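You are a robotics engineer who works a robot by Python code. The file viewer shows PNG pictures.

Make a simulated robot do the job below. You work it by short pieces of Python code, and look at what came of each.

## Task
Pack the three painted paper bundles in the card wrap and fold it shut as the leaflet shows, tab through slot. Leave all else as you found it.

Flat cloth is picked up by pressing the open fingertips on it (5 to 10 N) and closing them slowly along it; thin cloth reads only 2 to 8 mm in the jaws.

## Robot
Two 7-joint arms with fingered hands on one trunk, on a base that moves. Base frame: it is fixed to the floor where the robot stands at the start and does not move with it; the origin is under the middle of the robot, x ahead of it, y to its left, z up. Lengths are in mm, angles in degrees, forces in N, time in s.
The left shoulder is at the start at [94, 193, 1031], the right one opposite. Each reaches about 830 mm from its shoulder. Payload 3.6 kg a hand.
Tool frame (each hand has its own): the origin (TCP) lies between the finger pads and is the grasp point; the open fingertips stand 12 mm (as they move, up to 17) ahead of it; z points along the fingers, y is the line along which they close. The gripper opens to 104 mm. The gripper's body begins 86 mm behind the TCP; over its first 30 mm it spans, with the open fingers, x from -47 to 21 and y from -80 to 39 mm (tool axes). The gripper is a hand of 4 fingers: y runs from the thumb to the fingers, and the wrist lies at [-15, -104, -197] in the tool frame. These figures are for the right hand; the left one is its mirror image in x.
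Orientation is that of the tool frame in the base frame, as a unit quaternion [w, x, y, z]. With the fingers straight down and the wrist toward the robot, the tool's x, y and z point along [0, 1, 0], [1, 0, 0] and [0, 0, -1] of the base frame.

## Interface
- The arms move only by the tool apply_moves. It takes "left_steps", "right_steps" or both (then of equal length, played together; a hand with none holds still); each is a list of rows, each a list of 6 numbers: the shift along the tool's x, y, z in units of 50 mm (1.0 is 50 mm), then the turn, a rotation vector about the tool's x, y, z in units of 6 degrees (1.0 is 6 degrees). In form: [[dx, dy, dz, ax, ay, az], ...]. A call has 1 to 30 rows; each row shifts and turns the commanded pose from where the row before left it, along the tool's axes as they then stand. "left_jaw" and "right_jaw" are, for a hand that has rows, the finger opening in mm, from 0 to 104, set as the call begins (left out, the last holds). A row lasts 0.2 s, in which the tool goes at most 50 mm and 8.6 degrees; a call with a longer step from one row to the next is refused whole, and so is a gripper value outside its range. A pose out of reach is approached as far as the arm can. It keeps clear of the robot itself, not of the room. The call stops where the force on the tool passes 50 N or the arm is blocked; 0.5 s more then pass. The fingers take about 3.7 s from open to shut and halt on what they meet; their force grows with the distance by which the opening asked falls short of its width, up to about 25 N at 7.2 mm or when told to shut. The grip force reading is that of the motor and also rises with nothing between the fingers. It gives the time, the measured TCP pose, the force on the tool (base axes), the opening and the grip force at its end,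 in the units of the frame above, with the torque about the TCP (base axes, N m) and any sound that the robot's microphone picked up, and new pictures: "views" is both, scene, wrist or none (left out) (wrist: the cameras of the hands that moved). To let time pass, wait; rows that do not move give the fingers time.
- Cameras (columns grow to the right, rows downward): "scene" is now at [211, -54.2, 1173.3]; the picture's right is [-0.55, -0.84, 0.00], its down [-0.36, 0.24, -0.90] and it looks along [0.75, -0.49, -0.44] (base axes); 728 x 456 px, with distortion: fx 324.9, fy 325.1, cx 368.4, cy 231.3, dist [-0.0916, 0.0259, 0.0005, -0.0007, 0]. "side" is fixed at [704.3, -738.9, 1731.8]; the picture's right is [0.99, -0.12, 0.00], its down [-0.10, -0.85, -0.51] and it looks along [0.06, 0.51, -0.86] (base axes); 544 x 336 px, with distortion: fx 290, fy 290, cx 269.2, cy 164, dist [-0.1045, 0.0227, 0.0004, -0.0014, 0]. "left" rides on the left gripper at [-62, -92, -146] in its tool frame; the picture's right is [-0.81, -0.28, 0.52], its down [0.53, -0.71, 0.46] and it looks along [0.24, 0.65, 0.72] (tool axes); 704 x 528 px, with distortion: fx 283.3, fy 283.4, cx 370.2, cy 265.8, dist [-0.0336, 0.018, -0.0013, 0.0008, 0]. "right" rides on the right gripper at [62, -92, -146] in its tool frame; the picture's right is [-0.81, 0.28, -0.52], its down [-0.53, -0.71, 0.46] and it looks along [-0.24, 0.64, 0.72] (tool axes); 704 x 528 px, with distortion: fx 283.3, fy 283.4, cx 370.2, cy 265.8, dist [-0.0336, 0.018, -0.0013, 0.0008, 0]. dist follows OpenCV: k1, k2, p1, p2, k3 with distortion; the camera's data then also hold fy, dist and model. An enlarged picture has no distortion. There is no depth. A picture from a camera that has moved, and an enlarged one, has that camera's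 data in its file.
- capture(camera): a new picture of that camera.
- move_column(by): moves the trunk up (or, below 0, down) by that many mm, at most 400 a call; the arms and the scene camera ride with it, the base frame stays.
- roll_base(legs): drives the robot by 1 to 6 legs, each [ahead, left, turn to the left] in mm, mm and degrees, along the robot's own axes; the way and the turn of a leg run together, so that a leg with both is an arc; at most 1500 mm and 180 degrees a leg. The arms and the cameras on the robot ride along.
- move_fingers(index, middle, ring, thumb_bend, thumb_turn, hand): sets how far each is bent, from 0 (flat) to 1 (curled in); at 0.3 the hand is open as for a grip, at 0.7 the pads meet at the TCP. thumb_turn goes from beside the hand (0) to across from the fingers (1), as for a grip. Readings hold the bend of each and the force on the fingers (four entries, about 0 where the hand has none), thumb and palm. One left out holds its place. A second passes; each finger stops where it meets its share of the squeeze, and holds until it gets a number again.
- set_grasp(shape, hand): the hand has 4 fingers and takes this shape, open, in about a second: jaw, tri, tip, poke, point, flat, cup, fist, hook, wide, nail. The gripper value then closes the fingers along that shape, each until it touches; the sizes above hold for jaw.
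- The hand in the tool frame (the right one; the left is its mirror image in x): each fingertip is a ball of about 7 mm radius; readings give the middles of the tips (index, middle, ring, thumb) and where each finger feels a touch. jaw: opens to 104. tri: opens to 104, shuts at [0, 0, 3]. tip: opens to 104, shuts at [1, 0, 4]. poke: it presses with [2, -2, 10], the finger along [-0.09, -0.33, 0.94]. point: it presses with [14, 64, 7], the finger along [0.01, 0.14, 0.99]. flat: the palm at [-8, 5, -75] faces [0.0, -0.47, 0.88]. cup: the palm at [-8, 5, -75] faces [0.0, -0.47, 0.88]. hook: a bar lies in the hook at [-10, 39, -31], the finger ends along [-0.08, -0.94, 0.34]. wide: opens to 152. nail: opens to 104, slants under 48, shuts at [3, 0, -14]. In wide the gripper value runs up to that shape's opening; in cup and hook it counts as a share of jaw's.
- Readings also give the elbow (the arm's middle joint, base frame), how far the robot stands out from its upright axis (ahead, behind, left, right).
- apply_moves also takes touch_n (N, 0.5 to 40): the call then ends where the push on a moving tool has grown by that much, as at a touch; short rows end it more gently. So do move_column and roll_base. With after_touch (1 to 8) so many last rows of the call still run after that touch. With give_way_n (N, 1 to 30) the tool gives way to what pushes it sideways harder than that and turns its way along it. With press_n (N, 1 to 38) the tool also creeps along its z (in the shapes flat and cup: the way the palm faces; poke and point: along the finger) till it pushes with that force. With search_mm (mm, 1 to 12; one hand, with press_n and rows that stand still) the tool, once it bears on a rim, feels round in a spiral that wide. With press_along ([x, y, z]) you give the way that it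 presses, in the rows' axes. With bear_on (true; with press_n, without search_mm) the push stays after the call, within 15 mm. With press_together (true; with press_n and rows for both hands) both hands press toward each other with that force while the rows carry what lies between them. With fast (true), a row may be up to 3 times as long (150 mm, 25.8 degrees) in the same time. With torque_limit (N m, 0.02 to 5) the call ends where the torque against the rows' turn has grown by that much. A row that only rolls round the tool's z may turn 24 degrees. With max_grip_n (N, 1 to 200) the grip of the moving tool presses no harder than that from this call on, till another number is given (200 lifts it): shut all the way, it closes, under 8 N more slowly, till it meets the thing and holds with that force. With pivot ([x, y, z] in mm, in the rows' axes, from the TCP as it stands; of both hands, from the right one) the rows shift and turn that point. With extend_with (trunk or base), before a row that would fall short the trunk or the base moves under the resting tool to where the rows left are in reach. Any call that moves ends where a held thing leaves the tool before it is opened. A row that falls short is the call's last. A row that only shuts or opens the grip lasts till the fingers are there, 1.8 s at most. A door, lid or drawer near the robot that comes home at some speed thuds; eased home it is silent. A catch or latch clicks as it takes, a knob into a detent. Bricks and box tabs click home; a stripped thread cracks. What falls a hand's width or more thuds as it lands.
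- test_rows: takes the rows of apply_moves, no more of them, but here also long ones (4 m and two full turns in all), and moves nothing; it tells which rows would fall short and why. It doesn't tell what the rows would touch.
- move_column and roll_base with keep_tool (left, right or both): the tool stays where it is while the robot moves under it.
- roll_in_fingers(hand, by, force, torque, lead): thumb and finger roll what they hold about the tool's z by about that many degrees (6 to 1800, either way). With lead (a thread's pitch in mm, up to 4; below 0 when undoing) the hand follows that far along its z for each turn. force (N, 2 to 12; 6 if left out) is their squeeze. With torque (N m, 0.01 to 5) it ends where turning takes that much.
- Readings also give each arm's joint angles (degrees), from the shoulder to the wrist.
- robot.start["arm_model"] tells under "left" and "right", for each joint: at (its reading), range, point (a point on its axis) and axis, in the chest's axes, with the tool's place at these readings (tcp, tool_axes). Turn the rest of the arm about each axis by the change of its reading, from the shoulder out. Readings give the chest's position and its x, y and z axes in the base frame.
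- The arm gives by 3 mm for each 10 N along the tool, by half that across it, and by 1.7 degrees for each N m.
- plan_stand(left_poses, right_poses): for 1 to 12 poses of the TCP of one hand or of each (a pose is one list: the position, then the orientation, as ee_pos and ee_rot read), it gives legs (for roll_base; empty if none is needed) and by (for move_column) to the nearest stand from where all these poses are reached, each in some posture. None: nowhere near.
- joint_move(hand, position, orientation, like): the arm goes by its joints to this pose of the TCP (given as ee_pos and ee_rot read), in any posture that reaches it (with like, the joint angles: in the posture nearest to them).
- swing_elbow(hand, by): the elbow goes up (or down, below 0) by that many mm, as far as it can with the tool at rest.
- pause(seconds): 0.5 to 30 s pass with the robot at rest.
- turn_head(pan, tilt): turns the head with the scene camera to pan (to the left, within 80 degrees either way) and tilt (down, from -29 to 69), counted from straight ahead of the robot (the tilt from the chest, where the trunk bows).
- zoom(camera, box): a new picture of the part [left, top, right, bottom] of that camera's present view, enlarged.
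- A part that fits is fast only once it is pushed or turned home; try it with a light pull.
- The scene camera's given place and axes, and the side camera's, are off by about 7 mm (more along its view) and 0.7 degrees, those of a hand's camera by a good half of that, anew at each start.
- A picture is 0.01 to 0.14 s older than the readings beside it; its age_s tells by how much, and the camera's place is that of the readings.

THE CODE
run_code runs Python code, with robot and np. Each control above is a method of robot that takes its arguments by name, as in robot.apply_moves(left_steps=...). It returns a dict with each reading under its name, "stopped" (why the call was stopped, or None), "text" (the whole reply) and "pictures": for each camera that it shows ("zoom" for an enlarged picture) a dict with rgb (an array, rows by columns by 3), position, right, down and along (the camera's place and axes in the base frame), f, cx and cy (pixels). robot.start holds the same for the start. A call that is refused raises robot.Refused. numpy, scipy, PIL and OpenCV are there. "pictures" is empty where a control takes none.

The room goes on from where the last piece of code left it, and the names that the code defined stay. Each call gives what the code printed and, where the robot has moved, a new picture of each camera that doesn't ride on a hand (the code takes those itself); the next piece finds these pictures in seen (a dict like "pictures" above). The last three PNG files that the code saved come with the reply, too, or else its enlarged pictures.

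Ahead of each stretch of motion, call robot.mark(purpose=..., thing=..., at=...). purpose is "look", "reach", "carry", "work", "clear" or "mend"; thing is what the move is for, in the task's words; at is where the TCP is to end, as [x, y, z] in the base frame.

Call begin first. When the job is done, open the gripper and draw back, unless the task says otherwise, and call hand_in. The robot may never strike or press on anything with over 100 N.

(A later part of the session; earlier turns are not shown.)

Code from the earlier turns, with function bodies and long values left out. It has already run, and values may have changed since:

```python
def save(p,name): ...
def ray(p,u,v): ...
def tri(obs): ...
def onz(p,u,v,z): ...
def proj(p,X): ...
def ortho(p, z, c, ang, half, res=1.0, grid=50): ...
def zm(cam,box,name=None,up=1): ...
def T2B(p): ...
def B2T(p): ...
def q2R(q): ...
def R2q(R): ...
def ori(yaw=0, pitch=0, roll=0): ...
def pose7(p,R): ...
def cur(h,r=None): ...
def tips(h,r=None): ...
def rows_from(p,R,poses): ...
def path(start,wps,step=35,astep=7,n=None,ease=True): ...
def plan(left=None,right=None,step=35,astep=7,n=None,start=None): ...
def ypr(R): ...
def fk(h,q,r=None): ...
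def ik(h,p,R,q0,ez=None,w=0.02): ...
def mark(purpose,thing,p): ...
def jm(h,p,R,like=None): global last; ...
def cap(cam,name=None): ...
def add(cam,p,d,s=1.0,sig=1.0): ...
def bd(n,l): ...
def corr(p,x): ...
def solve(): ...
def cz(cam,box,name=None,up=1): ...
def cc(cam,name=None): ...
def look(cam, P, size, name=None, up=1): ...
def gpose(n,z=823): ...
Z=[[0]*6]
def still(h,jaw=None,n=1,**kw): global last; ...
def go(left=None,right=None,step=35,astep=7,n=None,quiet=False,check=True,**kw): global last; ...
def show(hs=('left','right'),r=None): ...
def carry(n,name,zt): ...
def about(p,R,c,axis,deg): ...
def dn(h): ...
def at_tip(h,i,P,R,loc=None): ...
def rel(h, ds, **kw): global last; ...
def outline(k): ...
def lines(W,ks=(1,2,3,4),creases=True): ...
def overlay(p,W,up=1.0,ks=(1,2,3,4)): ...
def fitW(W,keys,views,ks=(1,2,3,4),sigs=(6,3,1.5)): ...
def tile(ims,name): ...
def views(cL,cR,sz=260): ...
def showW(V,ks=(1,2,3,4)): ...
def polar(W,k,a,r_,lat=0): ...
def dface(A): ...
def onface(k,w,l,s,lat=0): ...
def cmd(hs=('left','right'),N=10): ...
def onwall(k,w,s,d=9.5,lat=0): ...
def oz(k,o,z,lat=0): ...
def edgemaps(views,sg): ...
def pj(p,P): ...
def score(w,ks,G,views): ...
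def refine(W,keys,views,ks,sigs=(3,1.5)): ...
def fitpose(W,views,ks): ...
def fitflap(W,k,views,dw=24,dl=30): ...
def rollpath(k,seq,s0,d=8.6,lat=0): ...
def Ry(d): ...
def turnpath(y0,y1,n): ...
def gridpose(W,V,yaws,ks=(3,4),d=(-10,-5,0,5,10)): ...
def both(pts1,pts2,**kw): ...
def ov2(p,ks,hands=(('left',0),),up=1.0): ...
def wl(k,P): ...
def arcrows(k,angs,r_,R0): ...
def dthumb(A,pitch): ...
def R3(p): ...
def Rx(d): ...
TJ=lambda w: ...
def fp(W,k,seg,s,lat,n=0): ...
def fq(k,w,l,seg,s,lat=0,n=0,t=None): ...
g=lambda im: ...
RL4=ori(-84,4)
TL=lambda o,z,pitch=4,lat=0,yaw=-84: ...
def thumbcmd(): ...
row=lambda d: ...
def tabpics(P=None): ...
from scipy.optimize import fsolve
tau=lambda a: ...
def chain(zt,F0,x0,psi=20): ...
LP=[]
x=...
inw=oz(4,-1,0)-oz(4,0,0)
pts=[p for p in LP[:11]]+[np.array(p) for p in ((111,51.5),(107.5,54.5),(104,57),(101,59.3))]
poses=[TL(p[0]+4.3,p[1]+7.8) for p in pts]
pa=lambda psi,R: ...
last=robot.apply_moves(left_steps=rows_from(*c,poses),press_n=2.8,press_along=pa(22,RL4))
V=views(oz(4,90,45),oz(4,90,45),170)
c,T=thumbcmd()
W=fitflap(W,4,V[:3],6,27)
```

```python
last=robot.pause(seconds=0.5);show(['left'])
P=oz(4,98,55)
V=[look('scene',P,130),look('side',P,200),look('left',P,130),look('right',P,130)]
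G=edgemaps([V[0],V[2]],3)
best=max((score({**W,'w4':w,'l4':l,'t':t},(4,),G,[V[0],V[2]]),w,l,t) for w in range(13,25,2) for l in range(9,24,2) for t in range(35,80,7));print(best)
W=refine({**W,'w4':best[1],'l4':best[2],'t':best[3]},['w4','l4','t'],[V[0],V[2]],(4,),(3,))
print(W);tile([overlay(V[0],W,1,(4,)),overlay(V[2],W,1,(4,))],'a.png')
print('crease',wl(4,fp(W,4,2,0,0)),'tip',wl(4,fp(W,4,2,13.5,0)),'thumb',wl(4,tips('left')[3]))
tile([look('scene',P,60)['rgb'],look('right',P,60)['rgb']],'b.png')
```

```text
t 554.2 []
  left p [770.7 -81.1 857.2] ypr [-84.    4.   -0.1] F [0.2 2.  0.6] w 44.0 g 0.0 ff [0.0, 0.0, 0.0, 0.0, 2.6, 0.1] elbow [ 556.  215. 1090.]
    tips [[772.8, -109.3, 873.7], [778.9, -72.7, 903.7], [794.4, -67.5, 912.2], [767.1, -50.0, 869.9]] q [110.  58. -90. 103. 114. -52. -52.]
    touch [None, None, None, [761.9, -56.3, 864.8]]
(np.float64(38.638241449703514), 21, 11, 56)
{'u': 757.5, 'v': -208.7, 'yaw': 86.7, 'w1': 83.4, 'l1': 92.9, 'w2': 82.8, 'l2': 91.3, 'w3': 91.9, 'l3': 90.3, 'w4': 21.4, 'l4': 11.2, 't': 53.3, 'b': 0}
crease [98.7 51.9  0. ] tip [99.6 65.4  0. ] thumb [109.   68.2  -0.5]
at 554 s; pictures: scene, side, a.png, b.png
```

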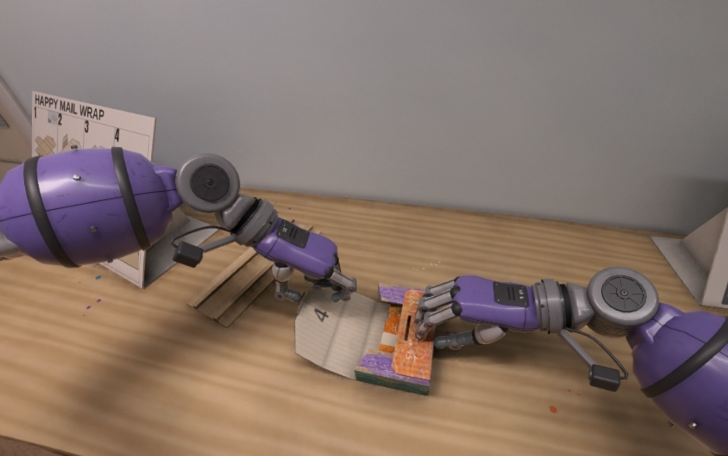

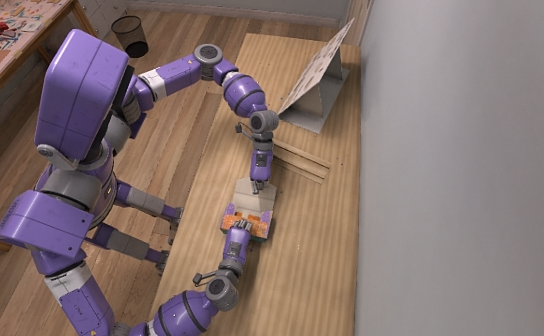

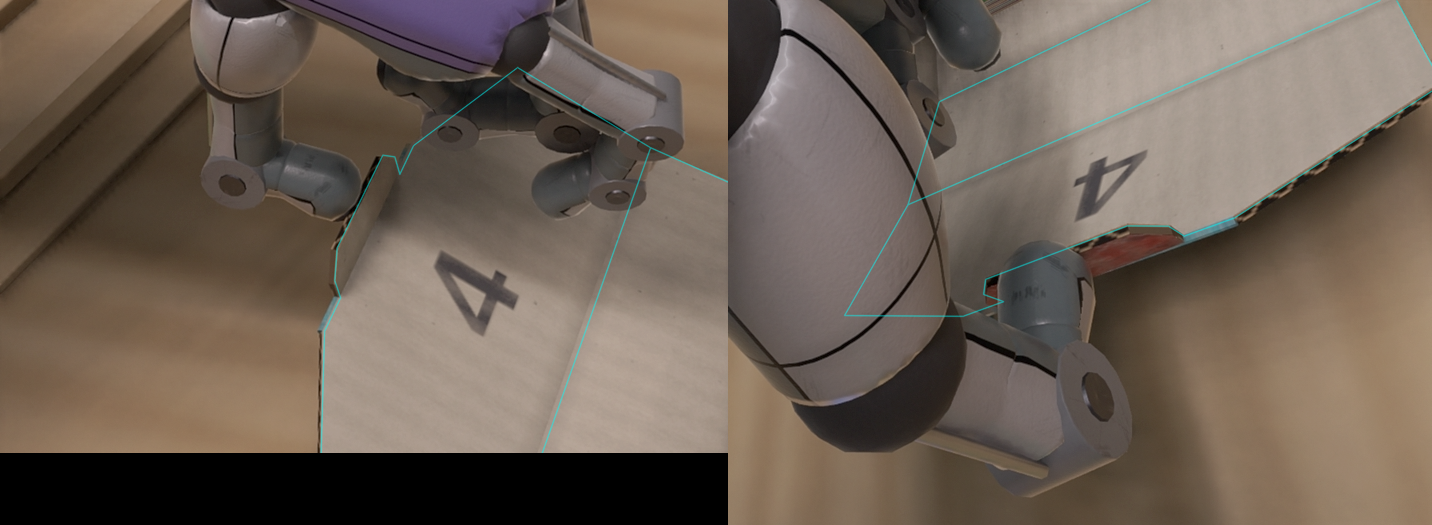

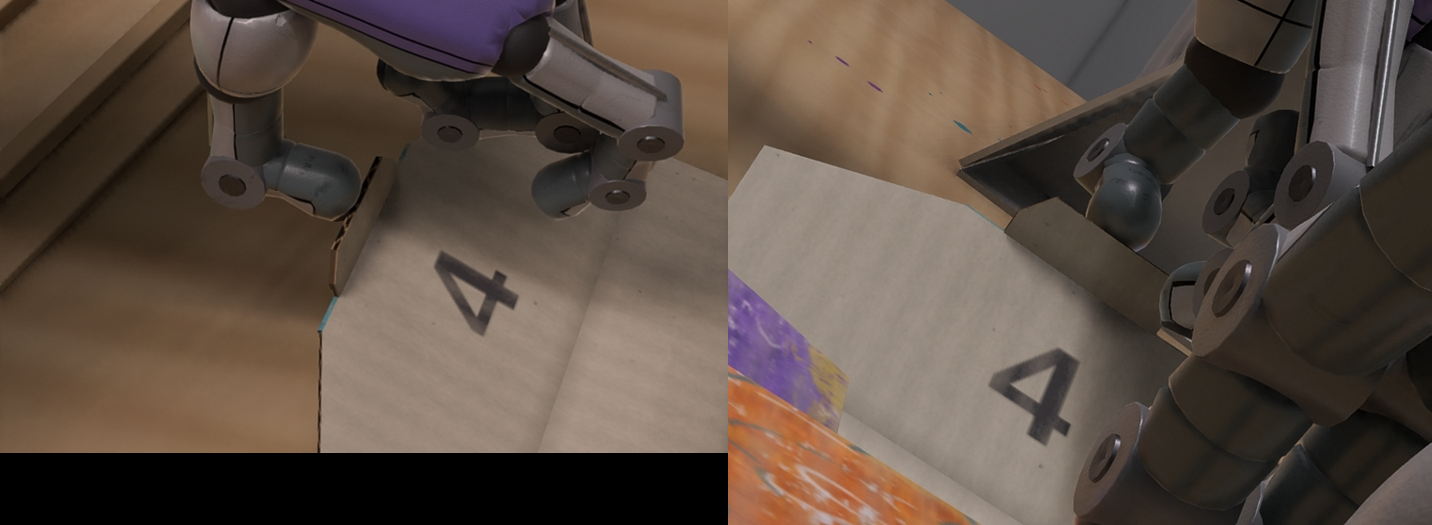

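```python
cs=lambda a:np.array([np.cos(np.radians(a)),np.sin(np.radians(a))])
pts=[]
for ch,T in zip(np.linspace(24,0,10),np.linspace(89,98,10)):
    pts.append((111.6+0.4*(1-ch/24))*cs(ch)+13.5*cs(T)+[6.0,5.0])
for T in (107,117,127,137,147,156,165):
    pts.append(np.array([112,0])+10.3*cs(T)-1.0*cs(T-90)+[5.5,7.4])
print(np.round(pts,1))
poses=[TL(*p) for p in pts]
c,T=thumbcmd()
mark('work','tab of the card wrap',poses[-1][0])
last=robot.apply_moves(left_steps=rows_from(*c,poses),touch_n=12);show()
P=oz(4,106,8);W.update(w4=0,l4=0,t=160)
V=[look('scene',P,90),look('side',P,200),look('left',P,90),look('right',P,90)]
tile([overlay(V[0],W,1,(4,)),overlay(V[2],W,1,(4,))],'a.png');tile([V[0]['rgb'],V[3]['rgb']],'b.png')
print('thumb',wl(4,tips('left')[3]))
```

```text
[[108.2  63.9]
 [110.   59.1]
 [111.6  54.2]
 [112.9  49.3]
 [114.1  44.3]
 [114.9  39.2]
 [115.6  34. ]
 [116.   28.8]
 [116.2  23.6]
 [116.1  18.4]
 [113.5  17. ]
 [111.9  16.1]
 [110.5  15. ]
 [109.3  13.7]
 [108.3  12.2]
 [107.7  10.7]
 [107.3   9.1]]
t 558.1 []
  left p [771.5 -82.7 798.8] ypr [-83.9   3.9   0. ] F [-0.1  0.5  2.5] w 44.0 g 0.0 ff [0.1, 0.0, 0.0, 0.0, 2.9, 0.0] elbow [ 556.  211. 1064.]
    tips [[773.6, -111.0, 815.3], [779.6, -74.4, 845.3], [795.1, -69.3, 853.9], [767.8, -51.7, 811.6]] q [103.  56. -91.  99. 112. -48. -57.]
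    touch [None, None, None, [771.4, -57.5, 803.7]]
  right p [ 749.5 -252.   850.3] ypr [87.8 34.5 -0.3] F [-0.6 -2.6  9.3] w 14.1 g 4.7 ff [0.0, 9.3, 0.1, 0.0, 0.5, 0.0] elbow [ 528. -626.  952.]
    tips [[744.1, -235.8, 856.2], [760.9, -238.4, 854.3], [777.8, -239.8, 860.2], [743.7, -262.6, 843.1]] q [ 68.  46. -50. 102. 118. -50. -68.]
    touch [None, [760.1, -234.2, 847.3], None, [744.5, -255.7, 843.1]]
thumb [107.3   9.9  -1.3]
at 558 s; pictures: scene, side, a.png, b.png
```

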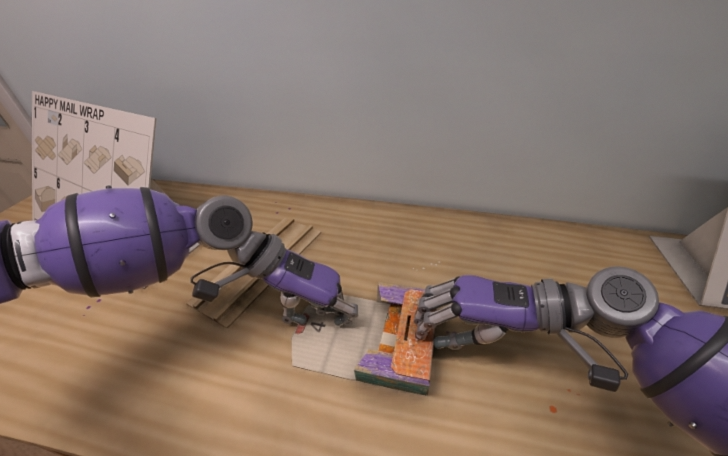

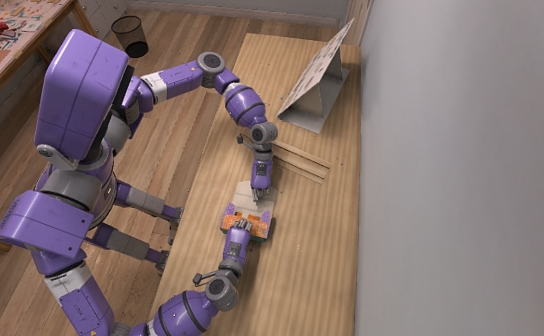

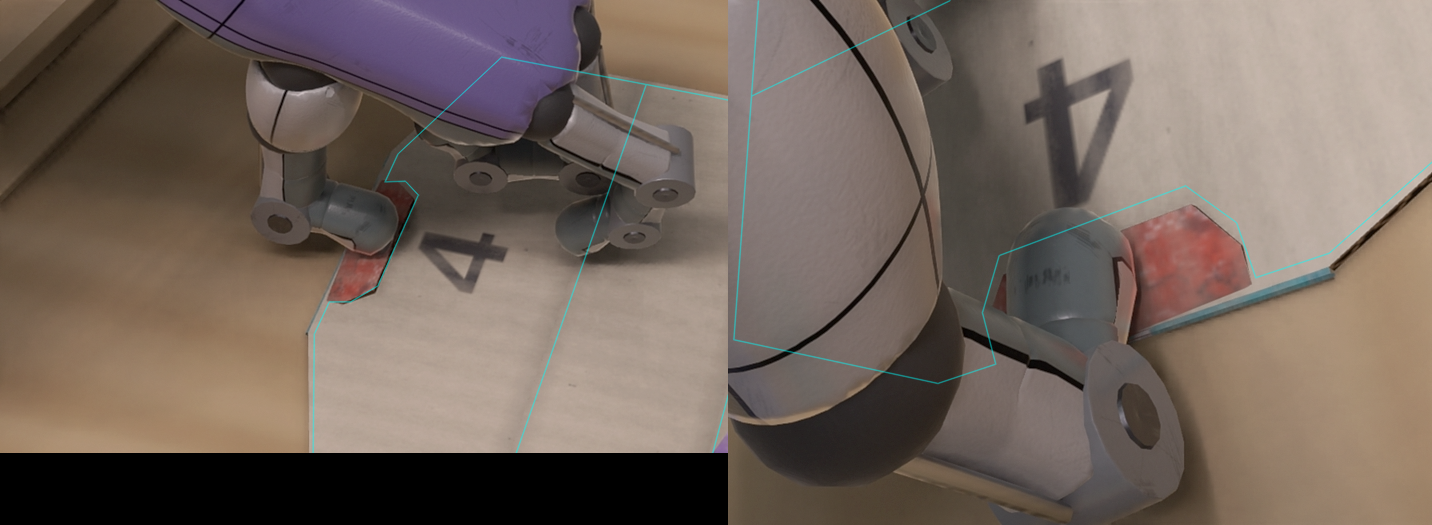

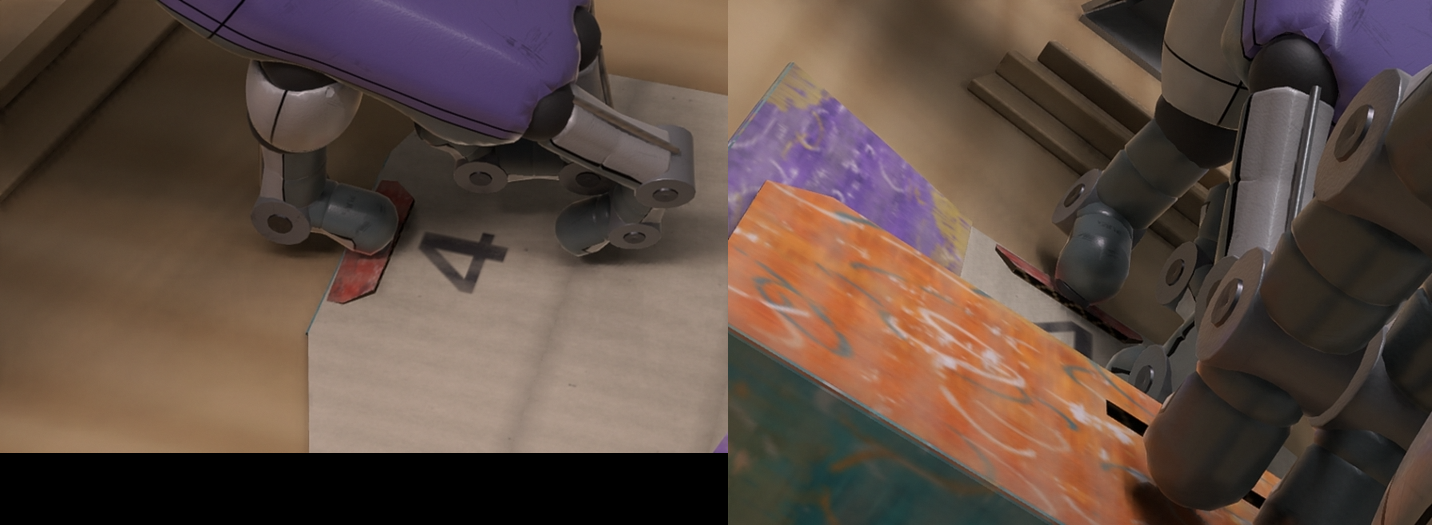

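```python
c,T=thumbcmd()
poses=[TL(*p) for p in ((108.5,12.5),(111.5,16),(116,18),(122,18),(128,17))]
mark('reach','flap 4 of the card wrap',poses[-1][0])
last=robot.apply_moves(left_steps=rows_from(*c,poses));show()
V=views(oz(4,100,10),oz(4,110,15),130)
W.update(w4=4,l4=0,t=97)
W=refine(W,['u','v','yaw'],V[:2],(1,2,3),(3,))
G=edgemaps([V[0],V[2]],3)
best=max((score({**W,'w4':w,'l4':l,'t':t},(4,),G,[V[0],V[2]]),w,l,t) for w in range(0,11,2) for l in range(-2,6,2) for t in range(70,125,7));print(best)
W=refine({**W,'w4':best[1],'l4':best[2],'t':best[3]},['w4','l4','t'],[V[0],V[2]],(4,),(3,))
showW(V)
P=oz(4,112,12)
A,B,C=look('scene',P,70),look('left',P,70),look('right',P,70)
tile([overlay(A,W,1,(4,)),overlay(B,W,1,(4,))],'c.png')
print('crease',wl(4,fp(W,4,2,0,0)),'thumb',wl(4,tips('left')[3]))
```

```text
t 559.5 []
  left p [772.6 -63.6 804.7] ypr [-84.    4.3  -0.1] F [ 0.3 -0.1  0.4] w 43.4 g 0.0 ff [0.0, 0.0, 0.0, 0.1, 0.1, 0.0] elbow [ 549.  221. 1072.]
    tips [[774.7, -91.8, 821.3], [780.8, -55.0, 851.1], [796.2, -49.9, 859.7], [769.0, -32.5, 817.3]] q [104.  59. -91.  98. 115. -49. -60.]
  right p [ 749.6 -251.8  850.3] ypr [87.8 34.5 -0.3] F [-0.4 -2.6  8.8] w 14.1 g 4.9 ff [0.1, 9.5, 0.0, 0.1, 0.5, 0.0] elbow [ 528. -626.  952.]
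    tips [[744.1, -235.7, 856.2], [761.8, -236.8, 854.9], [777.9, -239.7, 860.2], [743.8, -262.4, 843.1]] q [ 68.  46. -50. 102. 118. -50. -68.]
    touch [None, [759.4, -233.9, 847.1], None, [745.1, -255.5, 843.4]]
(np.float64(53.59788546307303), 4, -2, 84)
{'u': 757.4, 'v': -207.6, 'yaw': 87.4, 'w1': 83.4, 'l1': 92.9, 'w2': 82.8, 'l2': 91.3, 'w3': 91.9, 'l3': 90.3, 'w4': 6.7, 'l4': -9.8, 't': 96.7, 'b': 0}
crease [111.6   2.2   0. ] thumb [125.4  15.6  -3.6]
at 560 s; pictures: scene, side, a.png, b.png, c.png
```

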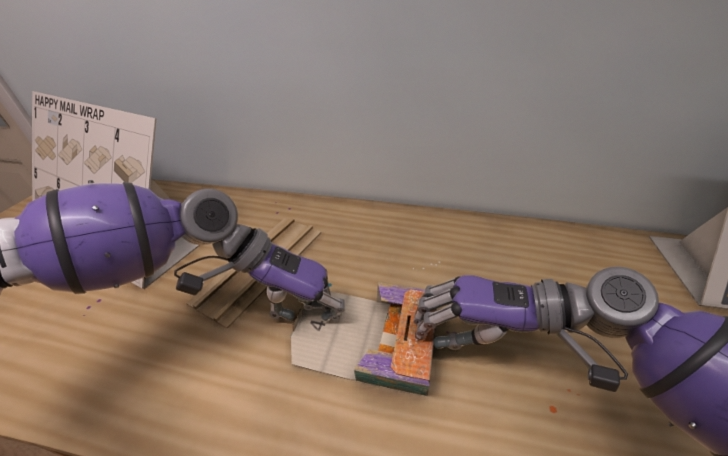

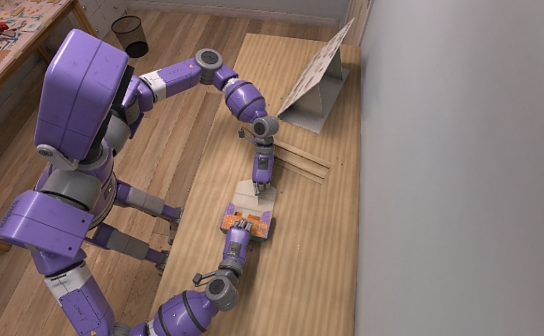

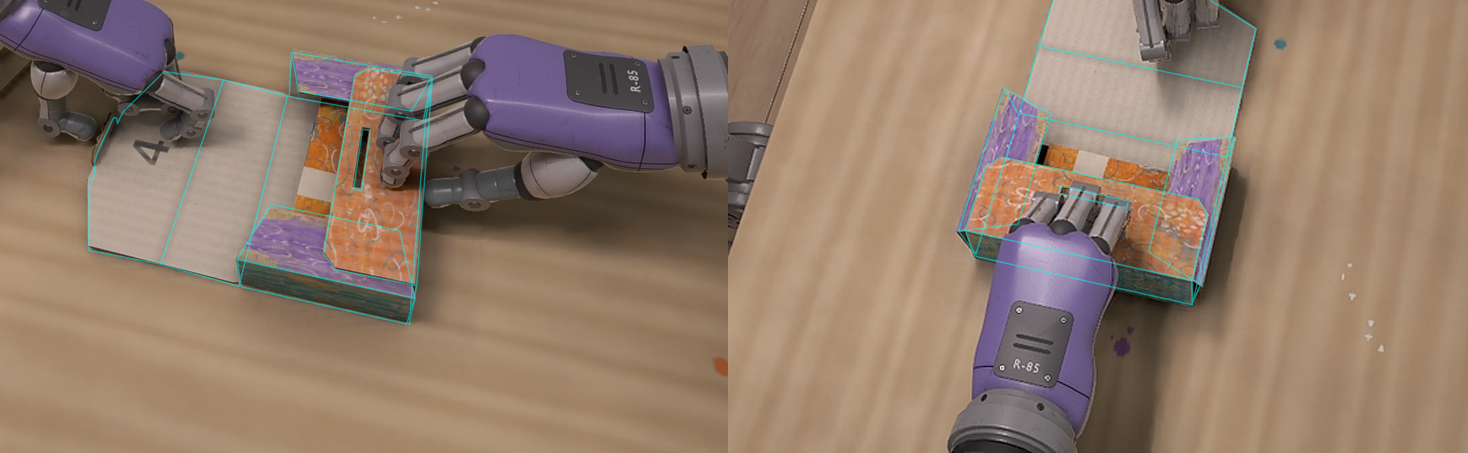

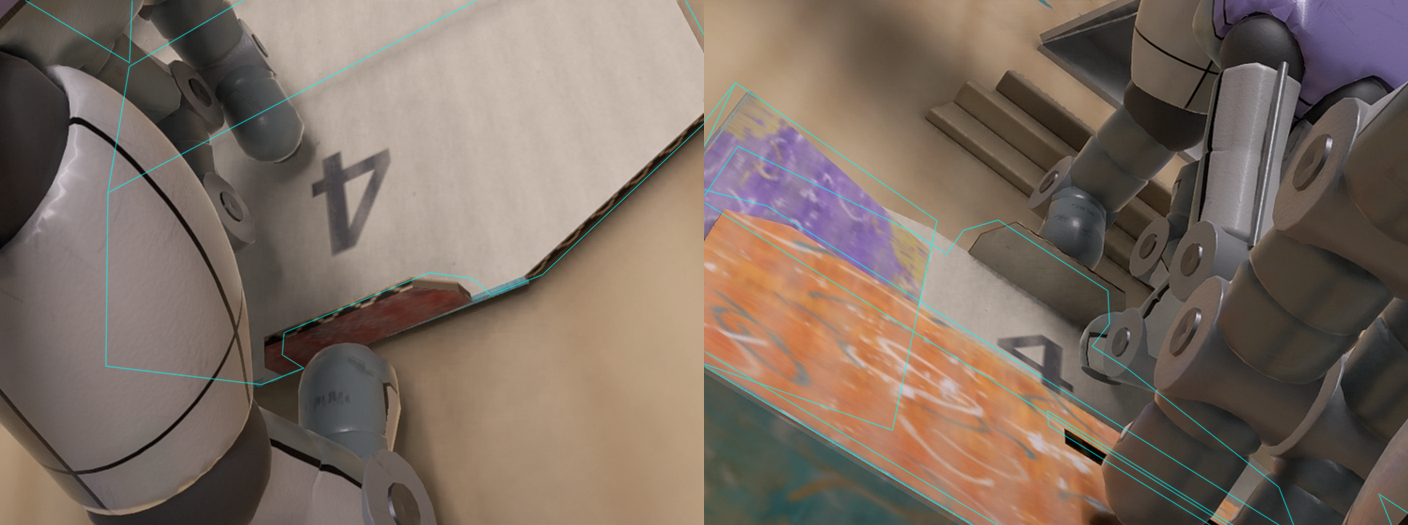

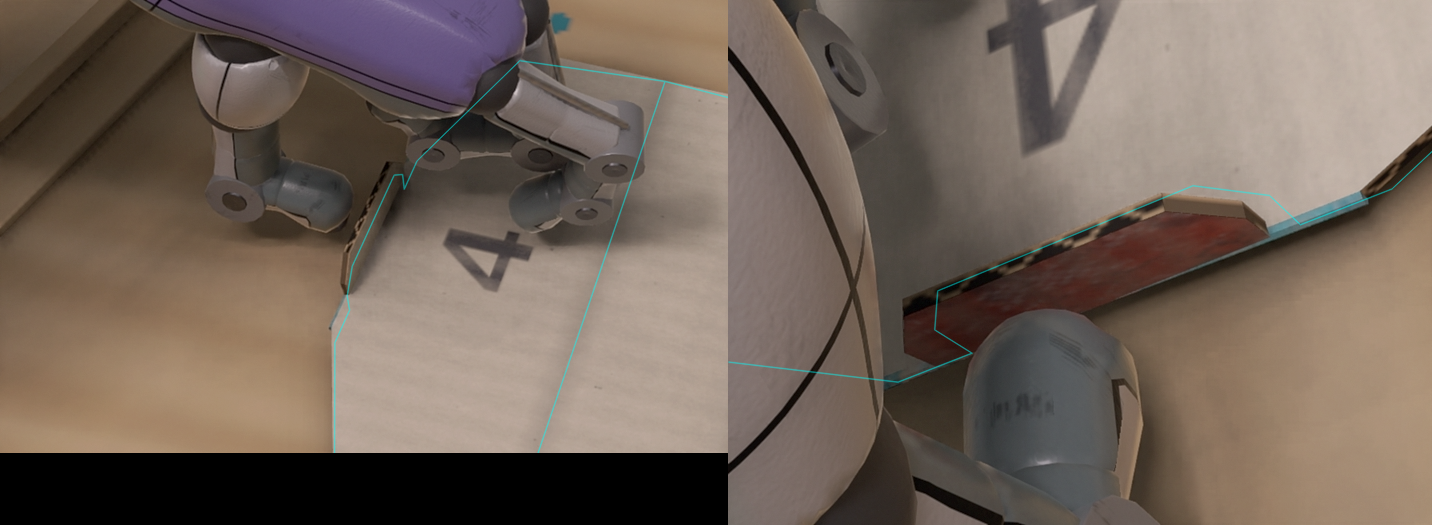

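```python
W.update(u=757.5,v=-208,yaw=86.6,w4=2.5,l4=0,t=87)
W=refine(W,['u','v','yaw','w4'],[V[0],V[1],V[2]],(1,2,3,4),(3,))
W=refine(W,['w4','t'],[A,B,C],(4,),(3,))
print(W)
tile([overlay(A,W,1,(4,)),overlay(B,W,1,(4,))],'a.png');tile([overlay(C,W,1,(4,)),overlay(V[0],W,1,(1,2,3,4))],'b.png')
# near end of the tab: root and chamfer corner
X1,e1=tri([(A,348,294),(B,1267-728,235)]);X2,e2=tri([(A,345,251),(B,1163-728,200)])
print(wl(4,B2T(X1)),e1,wl(4,B2T(X2)),e2)
```

```text
{'u': 757.8, 'v': -207.5, 'yaw': 86.9, 'w1': 83.4, 'l1': 92.9, 'w2': 82.8, 'l2': 91.3, 'w3': 91.9, 'l3': 90.3, 'w4': 2.9, 'l4': 0, 't': 85.3, 'b': 0}
[112.4   4.9  19. ] [0.1, 0.1] [112.7  19.   14.9] [0.0, 0.0]
at 560 s; pictures: a.png, b.png
```

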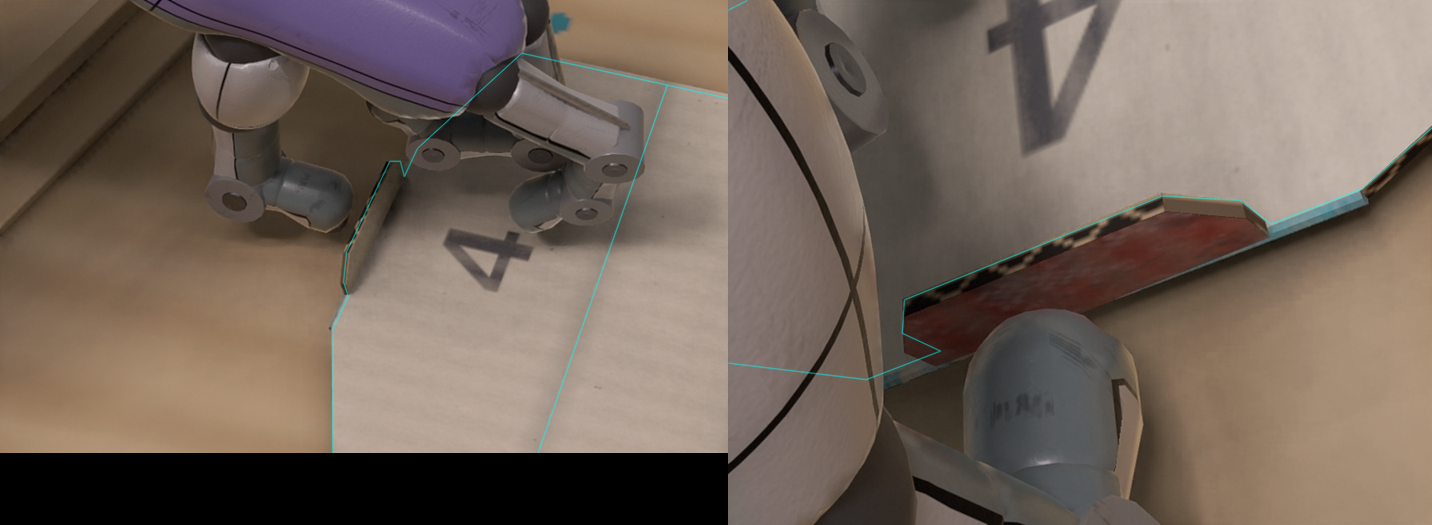

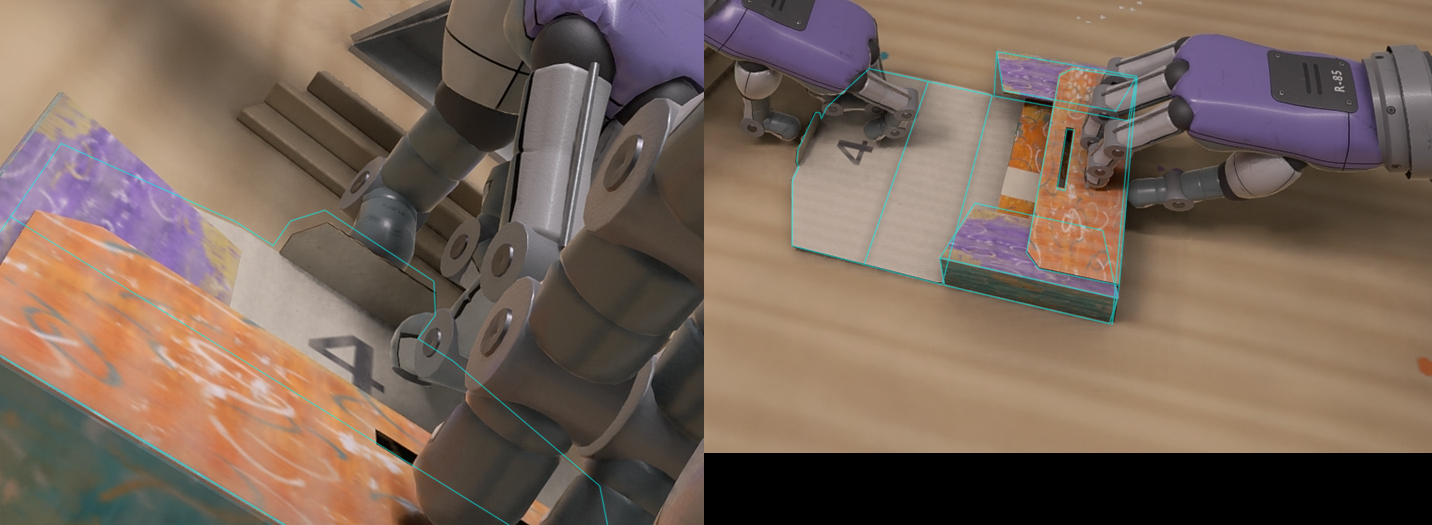

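```python
locL=np.array(last['left_fingertips'][3]);print(locL)
c,T=thumbcmd();print(T)
pts=[(125.5,12,4),(124,7.8,4),(121.5,7.3,4),(119.3,7.3,4),(118.3,7.8,4)]
for w,A in ((4,7),(6,13),(8,20),(10,28),(11,36),(12,44),(12,52),(12,60),(12,68),(12,76),(12,84),(12,92)):
    K=48.5*cs(w)+63.5*cs(A);pts.append((*(K+[6.0,2.7]),4))
n1=len(pts)
for w,A,s,p in ((12,100,59,5),(11,108,57.5,7),(10,116,56,10),(8,123,54,13),(7,130,52,16),(5,136,50,18),(4,142,48,20)):
    N=48.5*cs(w)+s*cs(A)+0.2*cs(A-90);pts.append((*(N+9.2*cs(56-p)),p))
print(np.round(pts,1).tolist())
poses=[TL(*p) for p in pts]
rows=rows_from(*c,poses)
assert 'every row is in reach' in robot.test_rows(left_steps=rows)['text']
mark('work','flap 4 of the card wrap',poses[-1][0])
last=robot.apply_moves(left_steps=rows[:12]);show()
if last['left_finger forces'][4]>0.4 and not last['stopped']:
    last=robot.apply_moves(left_steps=rows[12:]);show()
    W.update(w4=6,l4=136)
V=views(oz(4,20,30),oz(4,10,40),200)
W=fitflap(W,4,V[:3],12,15)
showW(V);print([wl(4,t) for t in tips('left')])
```

```text
[ -0.3 -30.3 -14.9]
[126.1  16.5  -1.9]
[[125.5, 12.0, 4.0], [124.0, 7.8, 4.0], [121.5, 7.3, 4.0], [119.3, 7.3, 4.0], [118.3, 7.8, 4.0], [117.4, 13.8, 4.0], [116.1, 22.1, 4.0], [113.7, 31.2, 4.0], [109.8, 40.9, 4.0], [105.0, 49.3, 4.0], [99.1, 56.9, 4.0], [92.5, 62.8, 4.0], [85.2, 67.8, 4.0], [77.2, 71.7, 4.0], [68.8, 74.4, 4.0], [60.1, 75.9, 4.0], [51.2, 76.2, 4.0], [43.2, 75.4, 5.0], [36.1, 70.9, 7.0], [29.8, 65.5, 10.0], [25.5, 58.4, 13.0], [21.9, 51.8, 16.0], [19.7, 44.8, 18.0], [18.1, 38.5, 20.0]]
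t 562.4 []
  left p [770.  -95.4 852.5] ypr [-84.1   3.9   0.1] F [-1.2  4.   1.5] w 43.9 g 0.0 ff [0.1, 0.0, 0.1, 0.0, 7.8, 0.0] elbow [ 558.  213. 1090.]
    tips [[772.0, -123.7, 869.0], [778.1, -87.1, 899.0], [793.6, -82.0, 907.6], [766.5, -64.3, 865.3]] q [110.  57. -91. 104. 112. -51. -50.]
    touch [None, None, None, [762.9, -71.0, 860.1]]
  right p [ 750.  -251.7  849.9] ypr [87.6 34.4 -0.3] F [ 1.  -1.6  7.9] w 11.9 g 5.3 ff [0.1, 9.5, 0.0, 0.0, 1.1, 0.1] elbow [ 526. -623.  953.]
    tips [[743.9, -238.5, 853.5], [762.2, -236.7, 854.4], [778.3, -239.6, 859.7], [744.5, -261.4, 844.2]] q [ 68.  46. -50. 102. 118. -50. -68.]
    touch [None, [761.1, -235.0, 848.0], None, [744.9, -254.8, 844.4]]
t 565.4 []
  left p [ 765.  -172.7  835.6] ypr [-84.3  19.9   0.2] F [-0.7  1.3  0.9] w 43.9 g 0.0 ff [0.0, 0.0, 0.1, 0.0, 1.1, 0.1] elbow [ 567.  194. 1042.]
    tips [[766.4, -195.4, 859.2], [771.9, -152.0, 878.3], [787.1, -144.8, 885.6], [761.3, -139.4, 839.3]] q [ 98.  53. -85. 103. 120. -38. -60.]
    touch [None, None, None, [764.2, -146.9, 834.5]]
  right p [ 749.8 -251.7  850. ] ypr [87.9 34.4 -0.4] F [ 1.4 -1.8  8.7] w 11.9 g 5.6 ff [0.0, 9.4, 0.1, 0.0, 1.3, 0.0] elbow [ 526. -623.  953.]
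    tips [[743.8, -238.5, 853.6], [762.0, -236.6, 854.5], [778.1, -239.5, 859.9], [744.4, -261.4, 844.3]] q [ 68.  46. -50. 102. 118. -50. -68.]
    touch [None, [760.3, -234.8, 847.5], None, [745.3, -255.8, 844.2]]
{'u': 757.8, 'v': -207.5, 'yaw': 86.9, 'w1': 83.4, 'l1': 92.9, 'w2': 82.8, 'l2': 91.3, 'w3': 91.9, 'l3': 90.3, 'w4': 7.0, 'l4': 135.3, 't': 85.3, 'b': 0}
[array([-37.5,  57.5,  -7.9]), array([  6.1,  76.6, -11.1]), array([ 14.2,  83.9, -25.9]), array([18.2, 37.6,  0.2])]
at 565 s; pictures: scene, side, a.png, b.png
```

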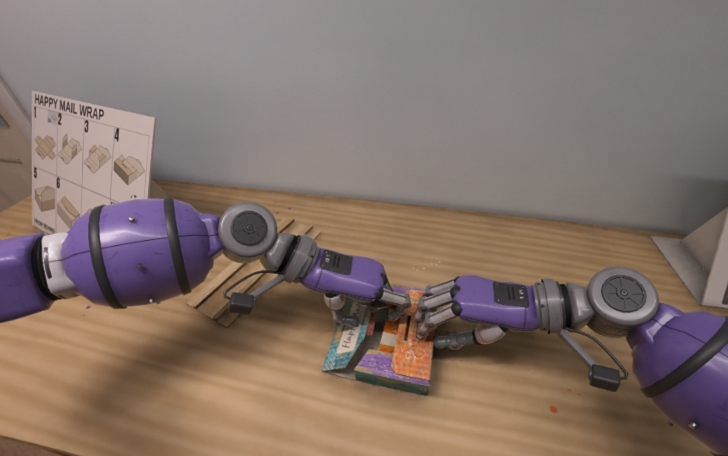

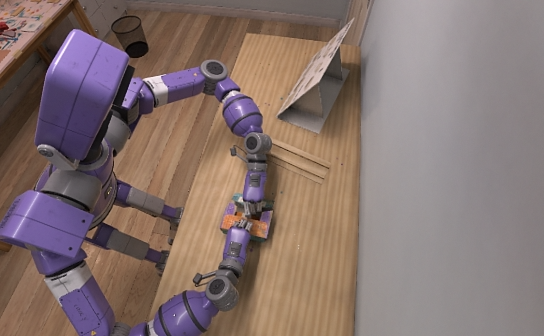

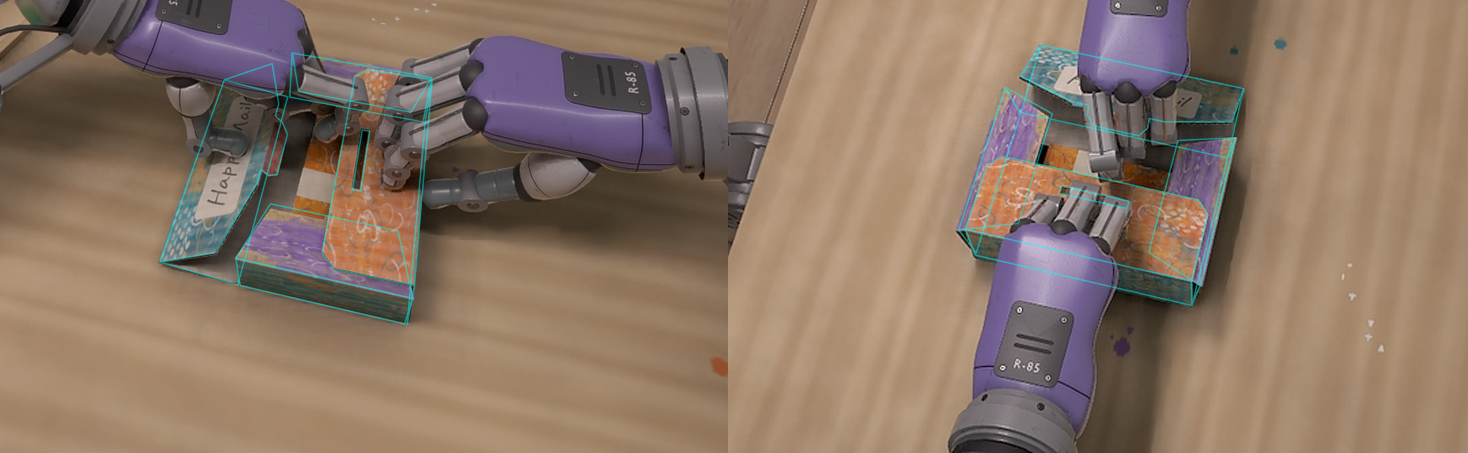

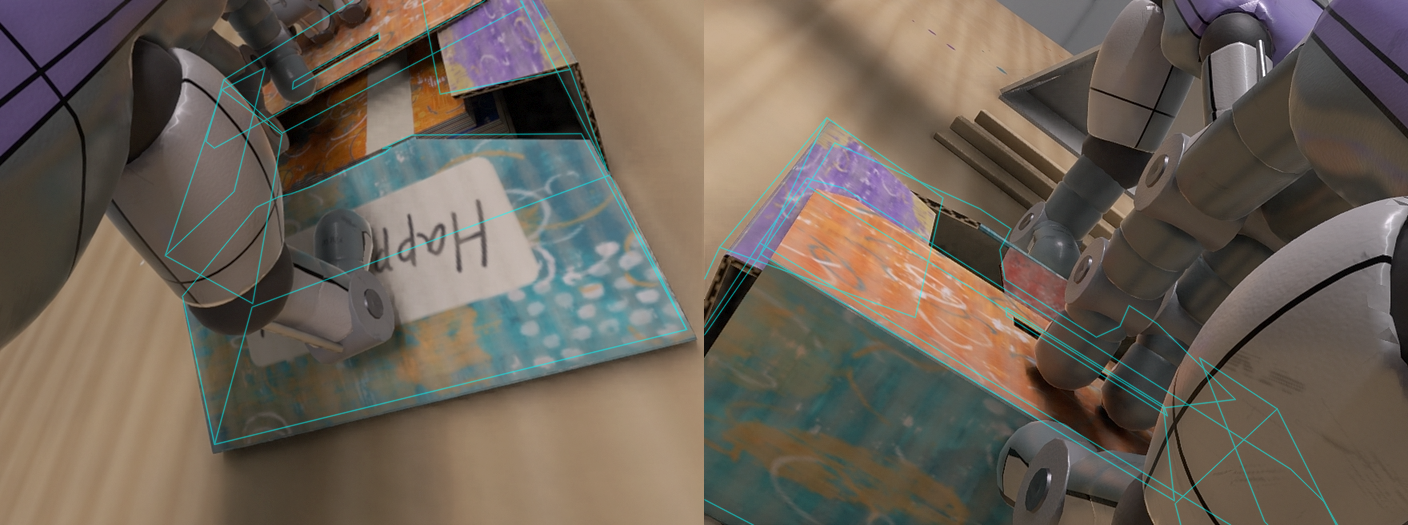

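```python
c,T=thumbcmd()
pts=[(20,45,20),(25,52,21),(35,59,22),(48,62,23),(62,63,24),(77,65,25),(92,64,25)]
yaws=np.linspace(-85,-93,7)
poses=[TL(o,z,p,0,y) for (o,z,p),y in zip(pts,yaws)]
mark('reach','flap 4 of the card wrap',at_tip('left',3,oz(4,60,9),ori(-93,25),[0,-18.5,2.8])[0])
last=robot.apply_moves(left_steps=rows_from(*c,poses));show(['left'])
last=robot.move_fingers(index=0.12,middle=0.12,ring=0.12,thumb_bend=0.62,thumb_turn=1.0,hand='left')
last=robot.pause(seconds=0.8);show()
V=views(oz(4,30,35),oz(4,30,50),200)
W.update(w4=5,l4=78)
W=fitflap(W,4,V[:3],6,15)
W=refine(W,['u','v','yaw','w4','l4'],V[:3],(1,2,3,4),(3,))
showW(V);print([wl(4,t) for t in tips('left')],last['left_fingertips'],last['left_bend'])
S=cc('scene');Sd=cc('side');tile([cz('scene',[160,190,360,330])['rgb'],cz('side',[230,115,350,195])['rgb']],'c.png')
```

```text
t 567.2 []
  left p [763.7 -98.5 864.8] ypr [-92.9  25.3   0. ] F [-0.6 -0.3 -0.2] w 44.4 g 0.0 ff [0.0, 0.0, 0.0, 0.1, 0.0, 0.1] elbow [ 534.  218. 1047.]
    tips [[761.8, -118.8, 890.5], [773.9, -75.2, 905.4], [790.1, -69.6, 912.1], [765.1, -64.8, 865.3]] q [ 94.  58. -75.  94. 137. -58. -82.]
t 569.6 []
  left p [764.3 -98.8 865. ] ypr [-93.   25.2  -0.1] F [0.4 0.3 1.5] w 59.9 g 0.1 ff [0.0, 0.0, 0.0, 0.1, 0.4, 0.0] elbow [ 540.  217. 1048.]
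    tips [[753.9, -153.7, 895.3], [771.9, -141.6, 891.9], [790.7, -129.3, 891.5], [773.3, -88.6, 863.5]] q [ 94.  58. -75.  94. 137. -58. -82.]
    touch [None, None, None, [771.4, -85.0, 855.1]]
  right p [ 749.7 -251.6  849.9] ypr [87.9 34.4 -0.4] F [ 0.6 -1.9  9.2] w 11.9 g 5.1 ff [0.0, 9.5, 0.0, 0.0, 1.0, 0.0] elbow [ 526. -623.  953.]
    tips [[743.6, -238.4, 853.5], [761.9, -236.5, 854.4], [778.0, -239.4, 859.8], [744.3, -261.3, 844.2]] q [ 68.  46. -50. 102. 118. -50. -68.]
    touch [None, [760.6, -234.9, 847.8], None, [744.1, -254.4, 843.6]]
{'u': 757.2, 'v': -207.5, 'yaw': 86.7, 'w1': 83.4, 'l1': 92.9, 'w2': 82.8, 'l2': 91.3, 'w3': 91.9, 'l3': 90.3, 'w4': -1.3, 'l4': 83.3, 't': 85.3, 'b': 0}
[array([ 3.5, 93.6,  6.4]), array([ 16.6,  90.2, -10.9]), array([ 30. ,  89.8, -28.9]), array([69.7, 61.8, -9.2])] [[-7.5, 63.0, -3.8], [9.8, 49.8, -6.3], [27.9, 37.6, -11.6], [8.5, -10.3, -3.2]] [0.31, 0.4, 0.51, 0.58, 1.0]
at 572 s; pictures: scene, side, a.png, b.png, c.png
```

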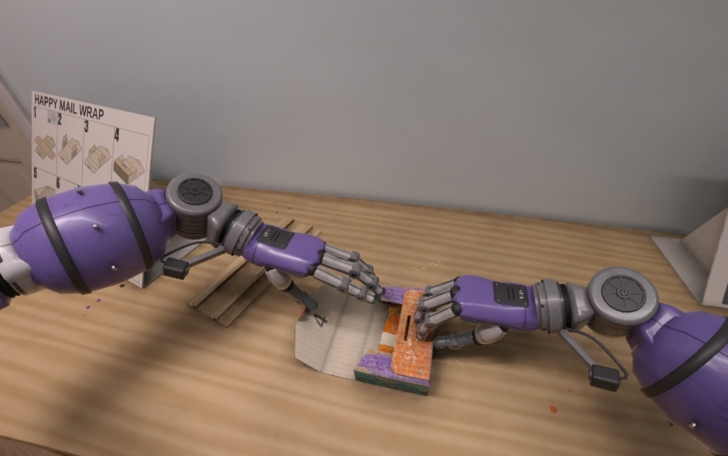

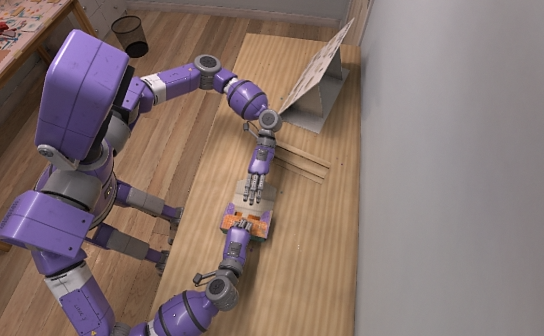

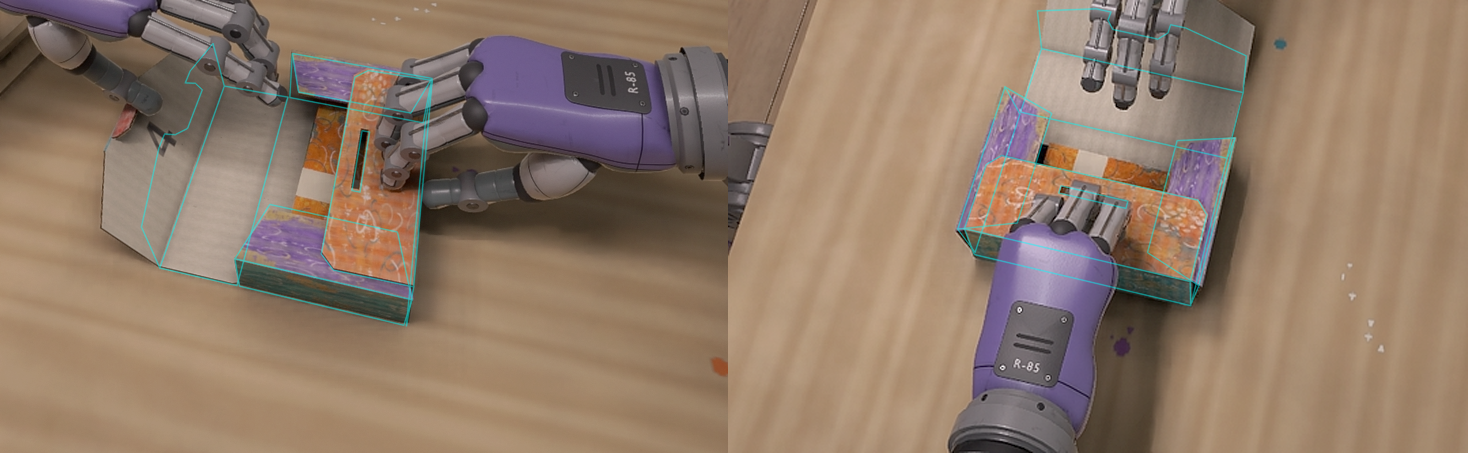

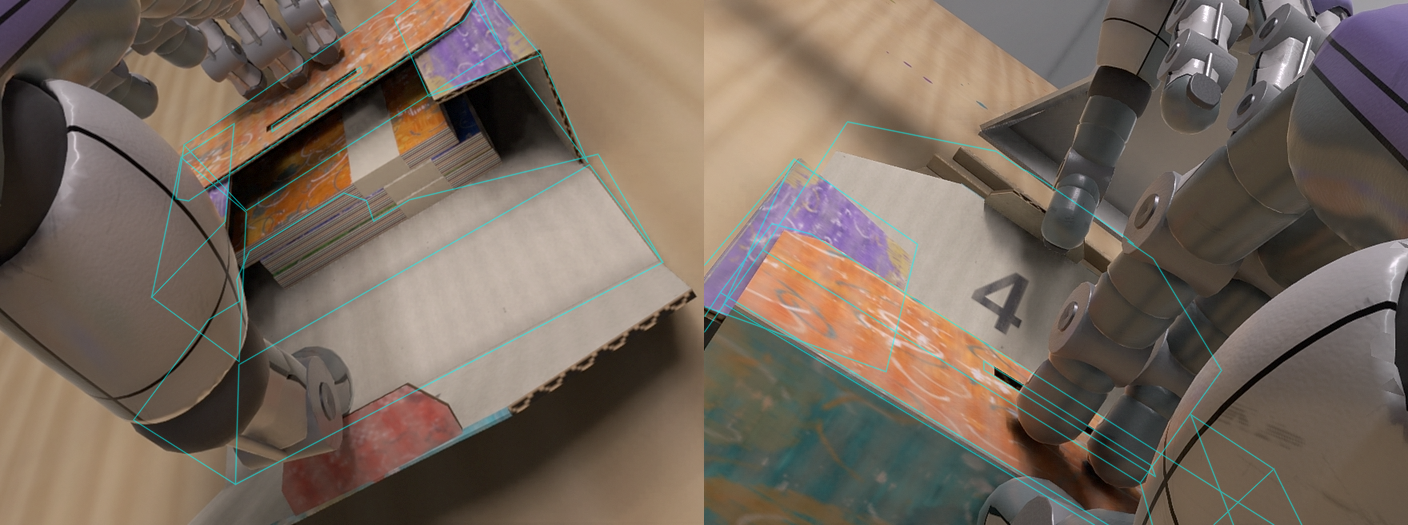

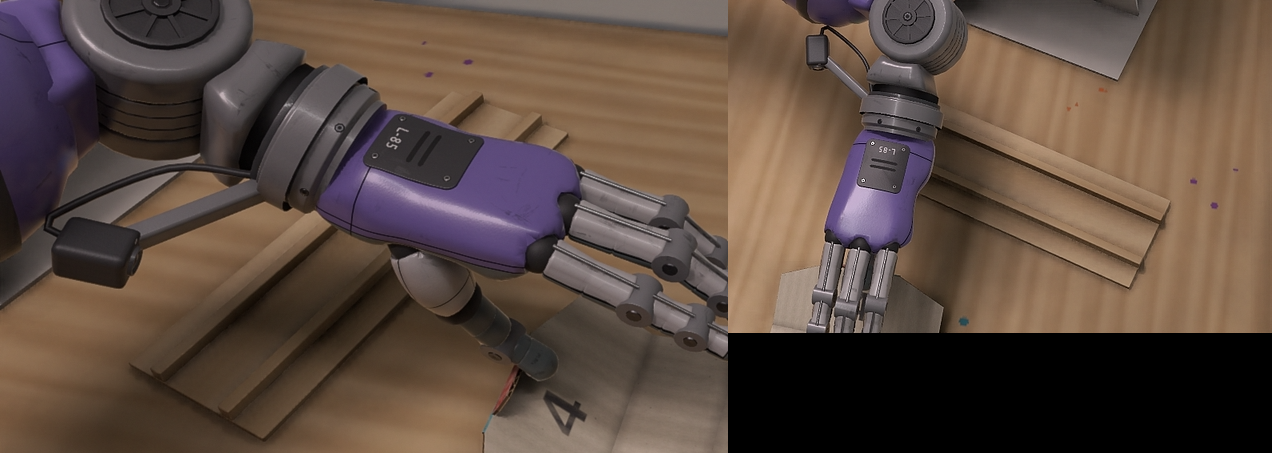

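```python
last=robot.pause(seconds=0.5);show(['left'])
V=views(oz(4,70,35),oz(4,70,50),200)
W.update(w4=0,l4=50)
W=fitflap(W,4,V[:3],3,15)
W=refine(W,['w4','l4','t'],[V[0],V[2]],(4,),(3,))
showW(V);print([wl(4,t) for t in tips('left')],last['left_fingertips'],last['left_bend'],wl(4,fp(W,4,2,0,0)),wl(4,fp(W,4,2,13.5,0)))
```

```text
t 572.2 []
  left p [764.4 -98.6 865.1] ypr [-93.   25.2  -0.1] F [ 0.  -0.2 -0. ] w 102.1 g 0.0 ff [0.1, 0.0, 0.1, 0.0, 0.4, 0.1] elbow [ 540.  217. 1048.]
    tips [[752.1, -168.9, 911.4], [771.1, -177.3, 908.8], [791.5, -168.7, 908.0], [769.8, -71.4, 848.7]] q [ 94.  58. -75.  94. 137. -58. -82.]
    touch [None, None, None, [770.0, -62.5, 846.0]]
{'u': 757.2, 'v': -207.5, 'yaw': 86.7, 'w1': 83.4, 'l1': 92.9, 'w2': 82.8, 'l2': 91.3, 'w3': 91.9, 'l3': 90.3, 'w4': 3.4, 'l4': 23.4, 't': 85.2, 'b': 0}
[array([-11.8, 109.7,   7.3]), array([-19.1, 107.1, -12.1]), array([ -9.2, 106.3, -32. ]), array([86.6, 47. , -4.8])] [[-8.7, 83.8, -11.7], [10.7, 89.4, -6.2], [30.6, 80.3, -9.7], [4.0, -31.8, 3.1]] [0.12, 0.12, 0.15, 0.36, 1.0] [105.1  31.5   0. ] [100.  44.   0.]
at 574 s; pictures: scene, side, a.png, b.png
```

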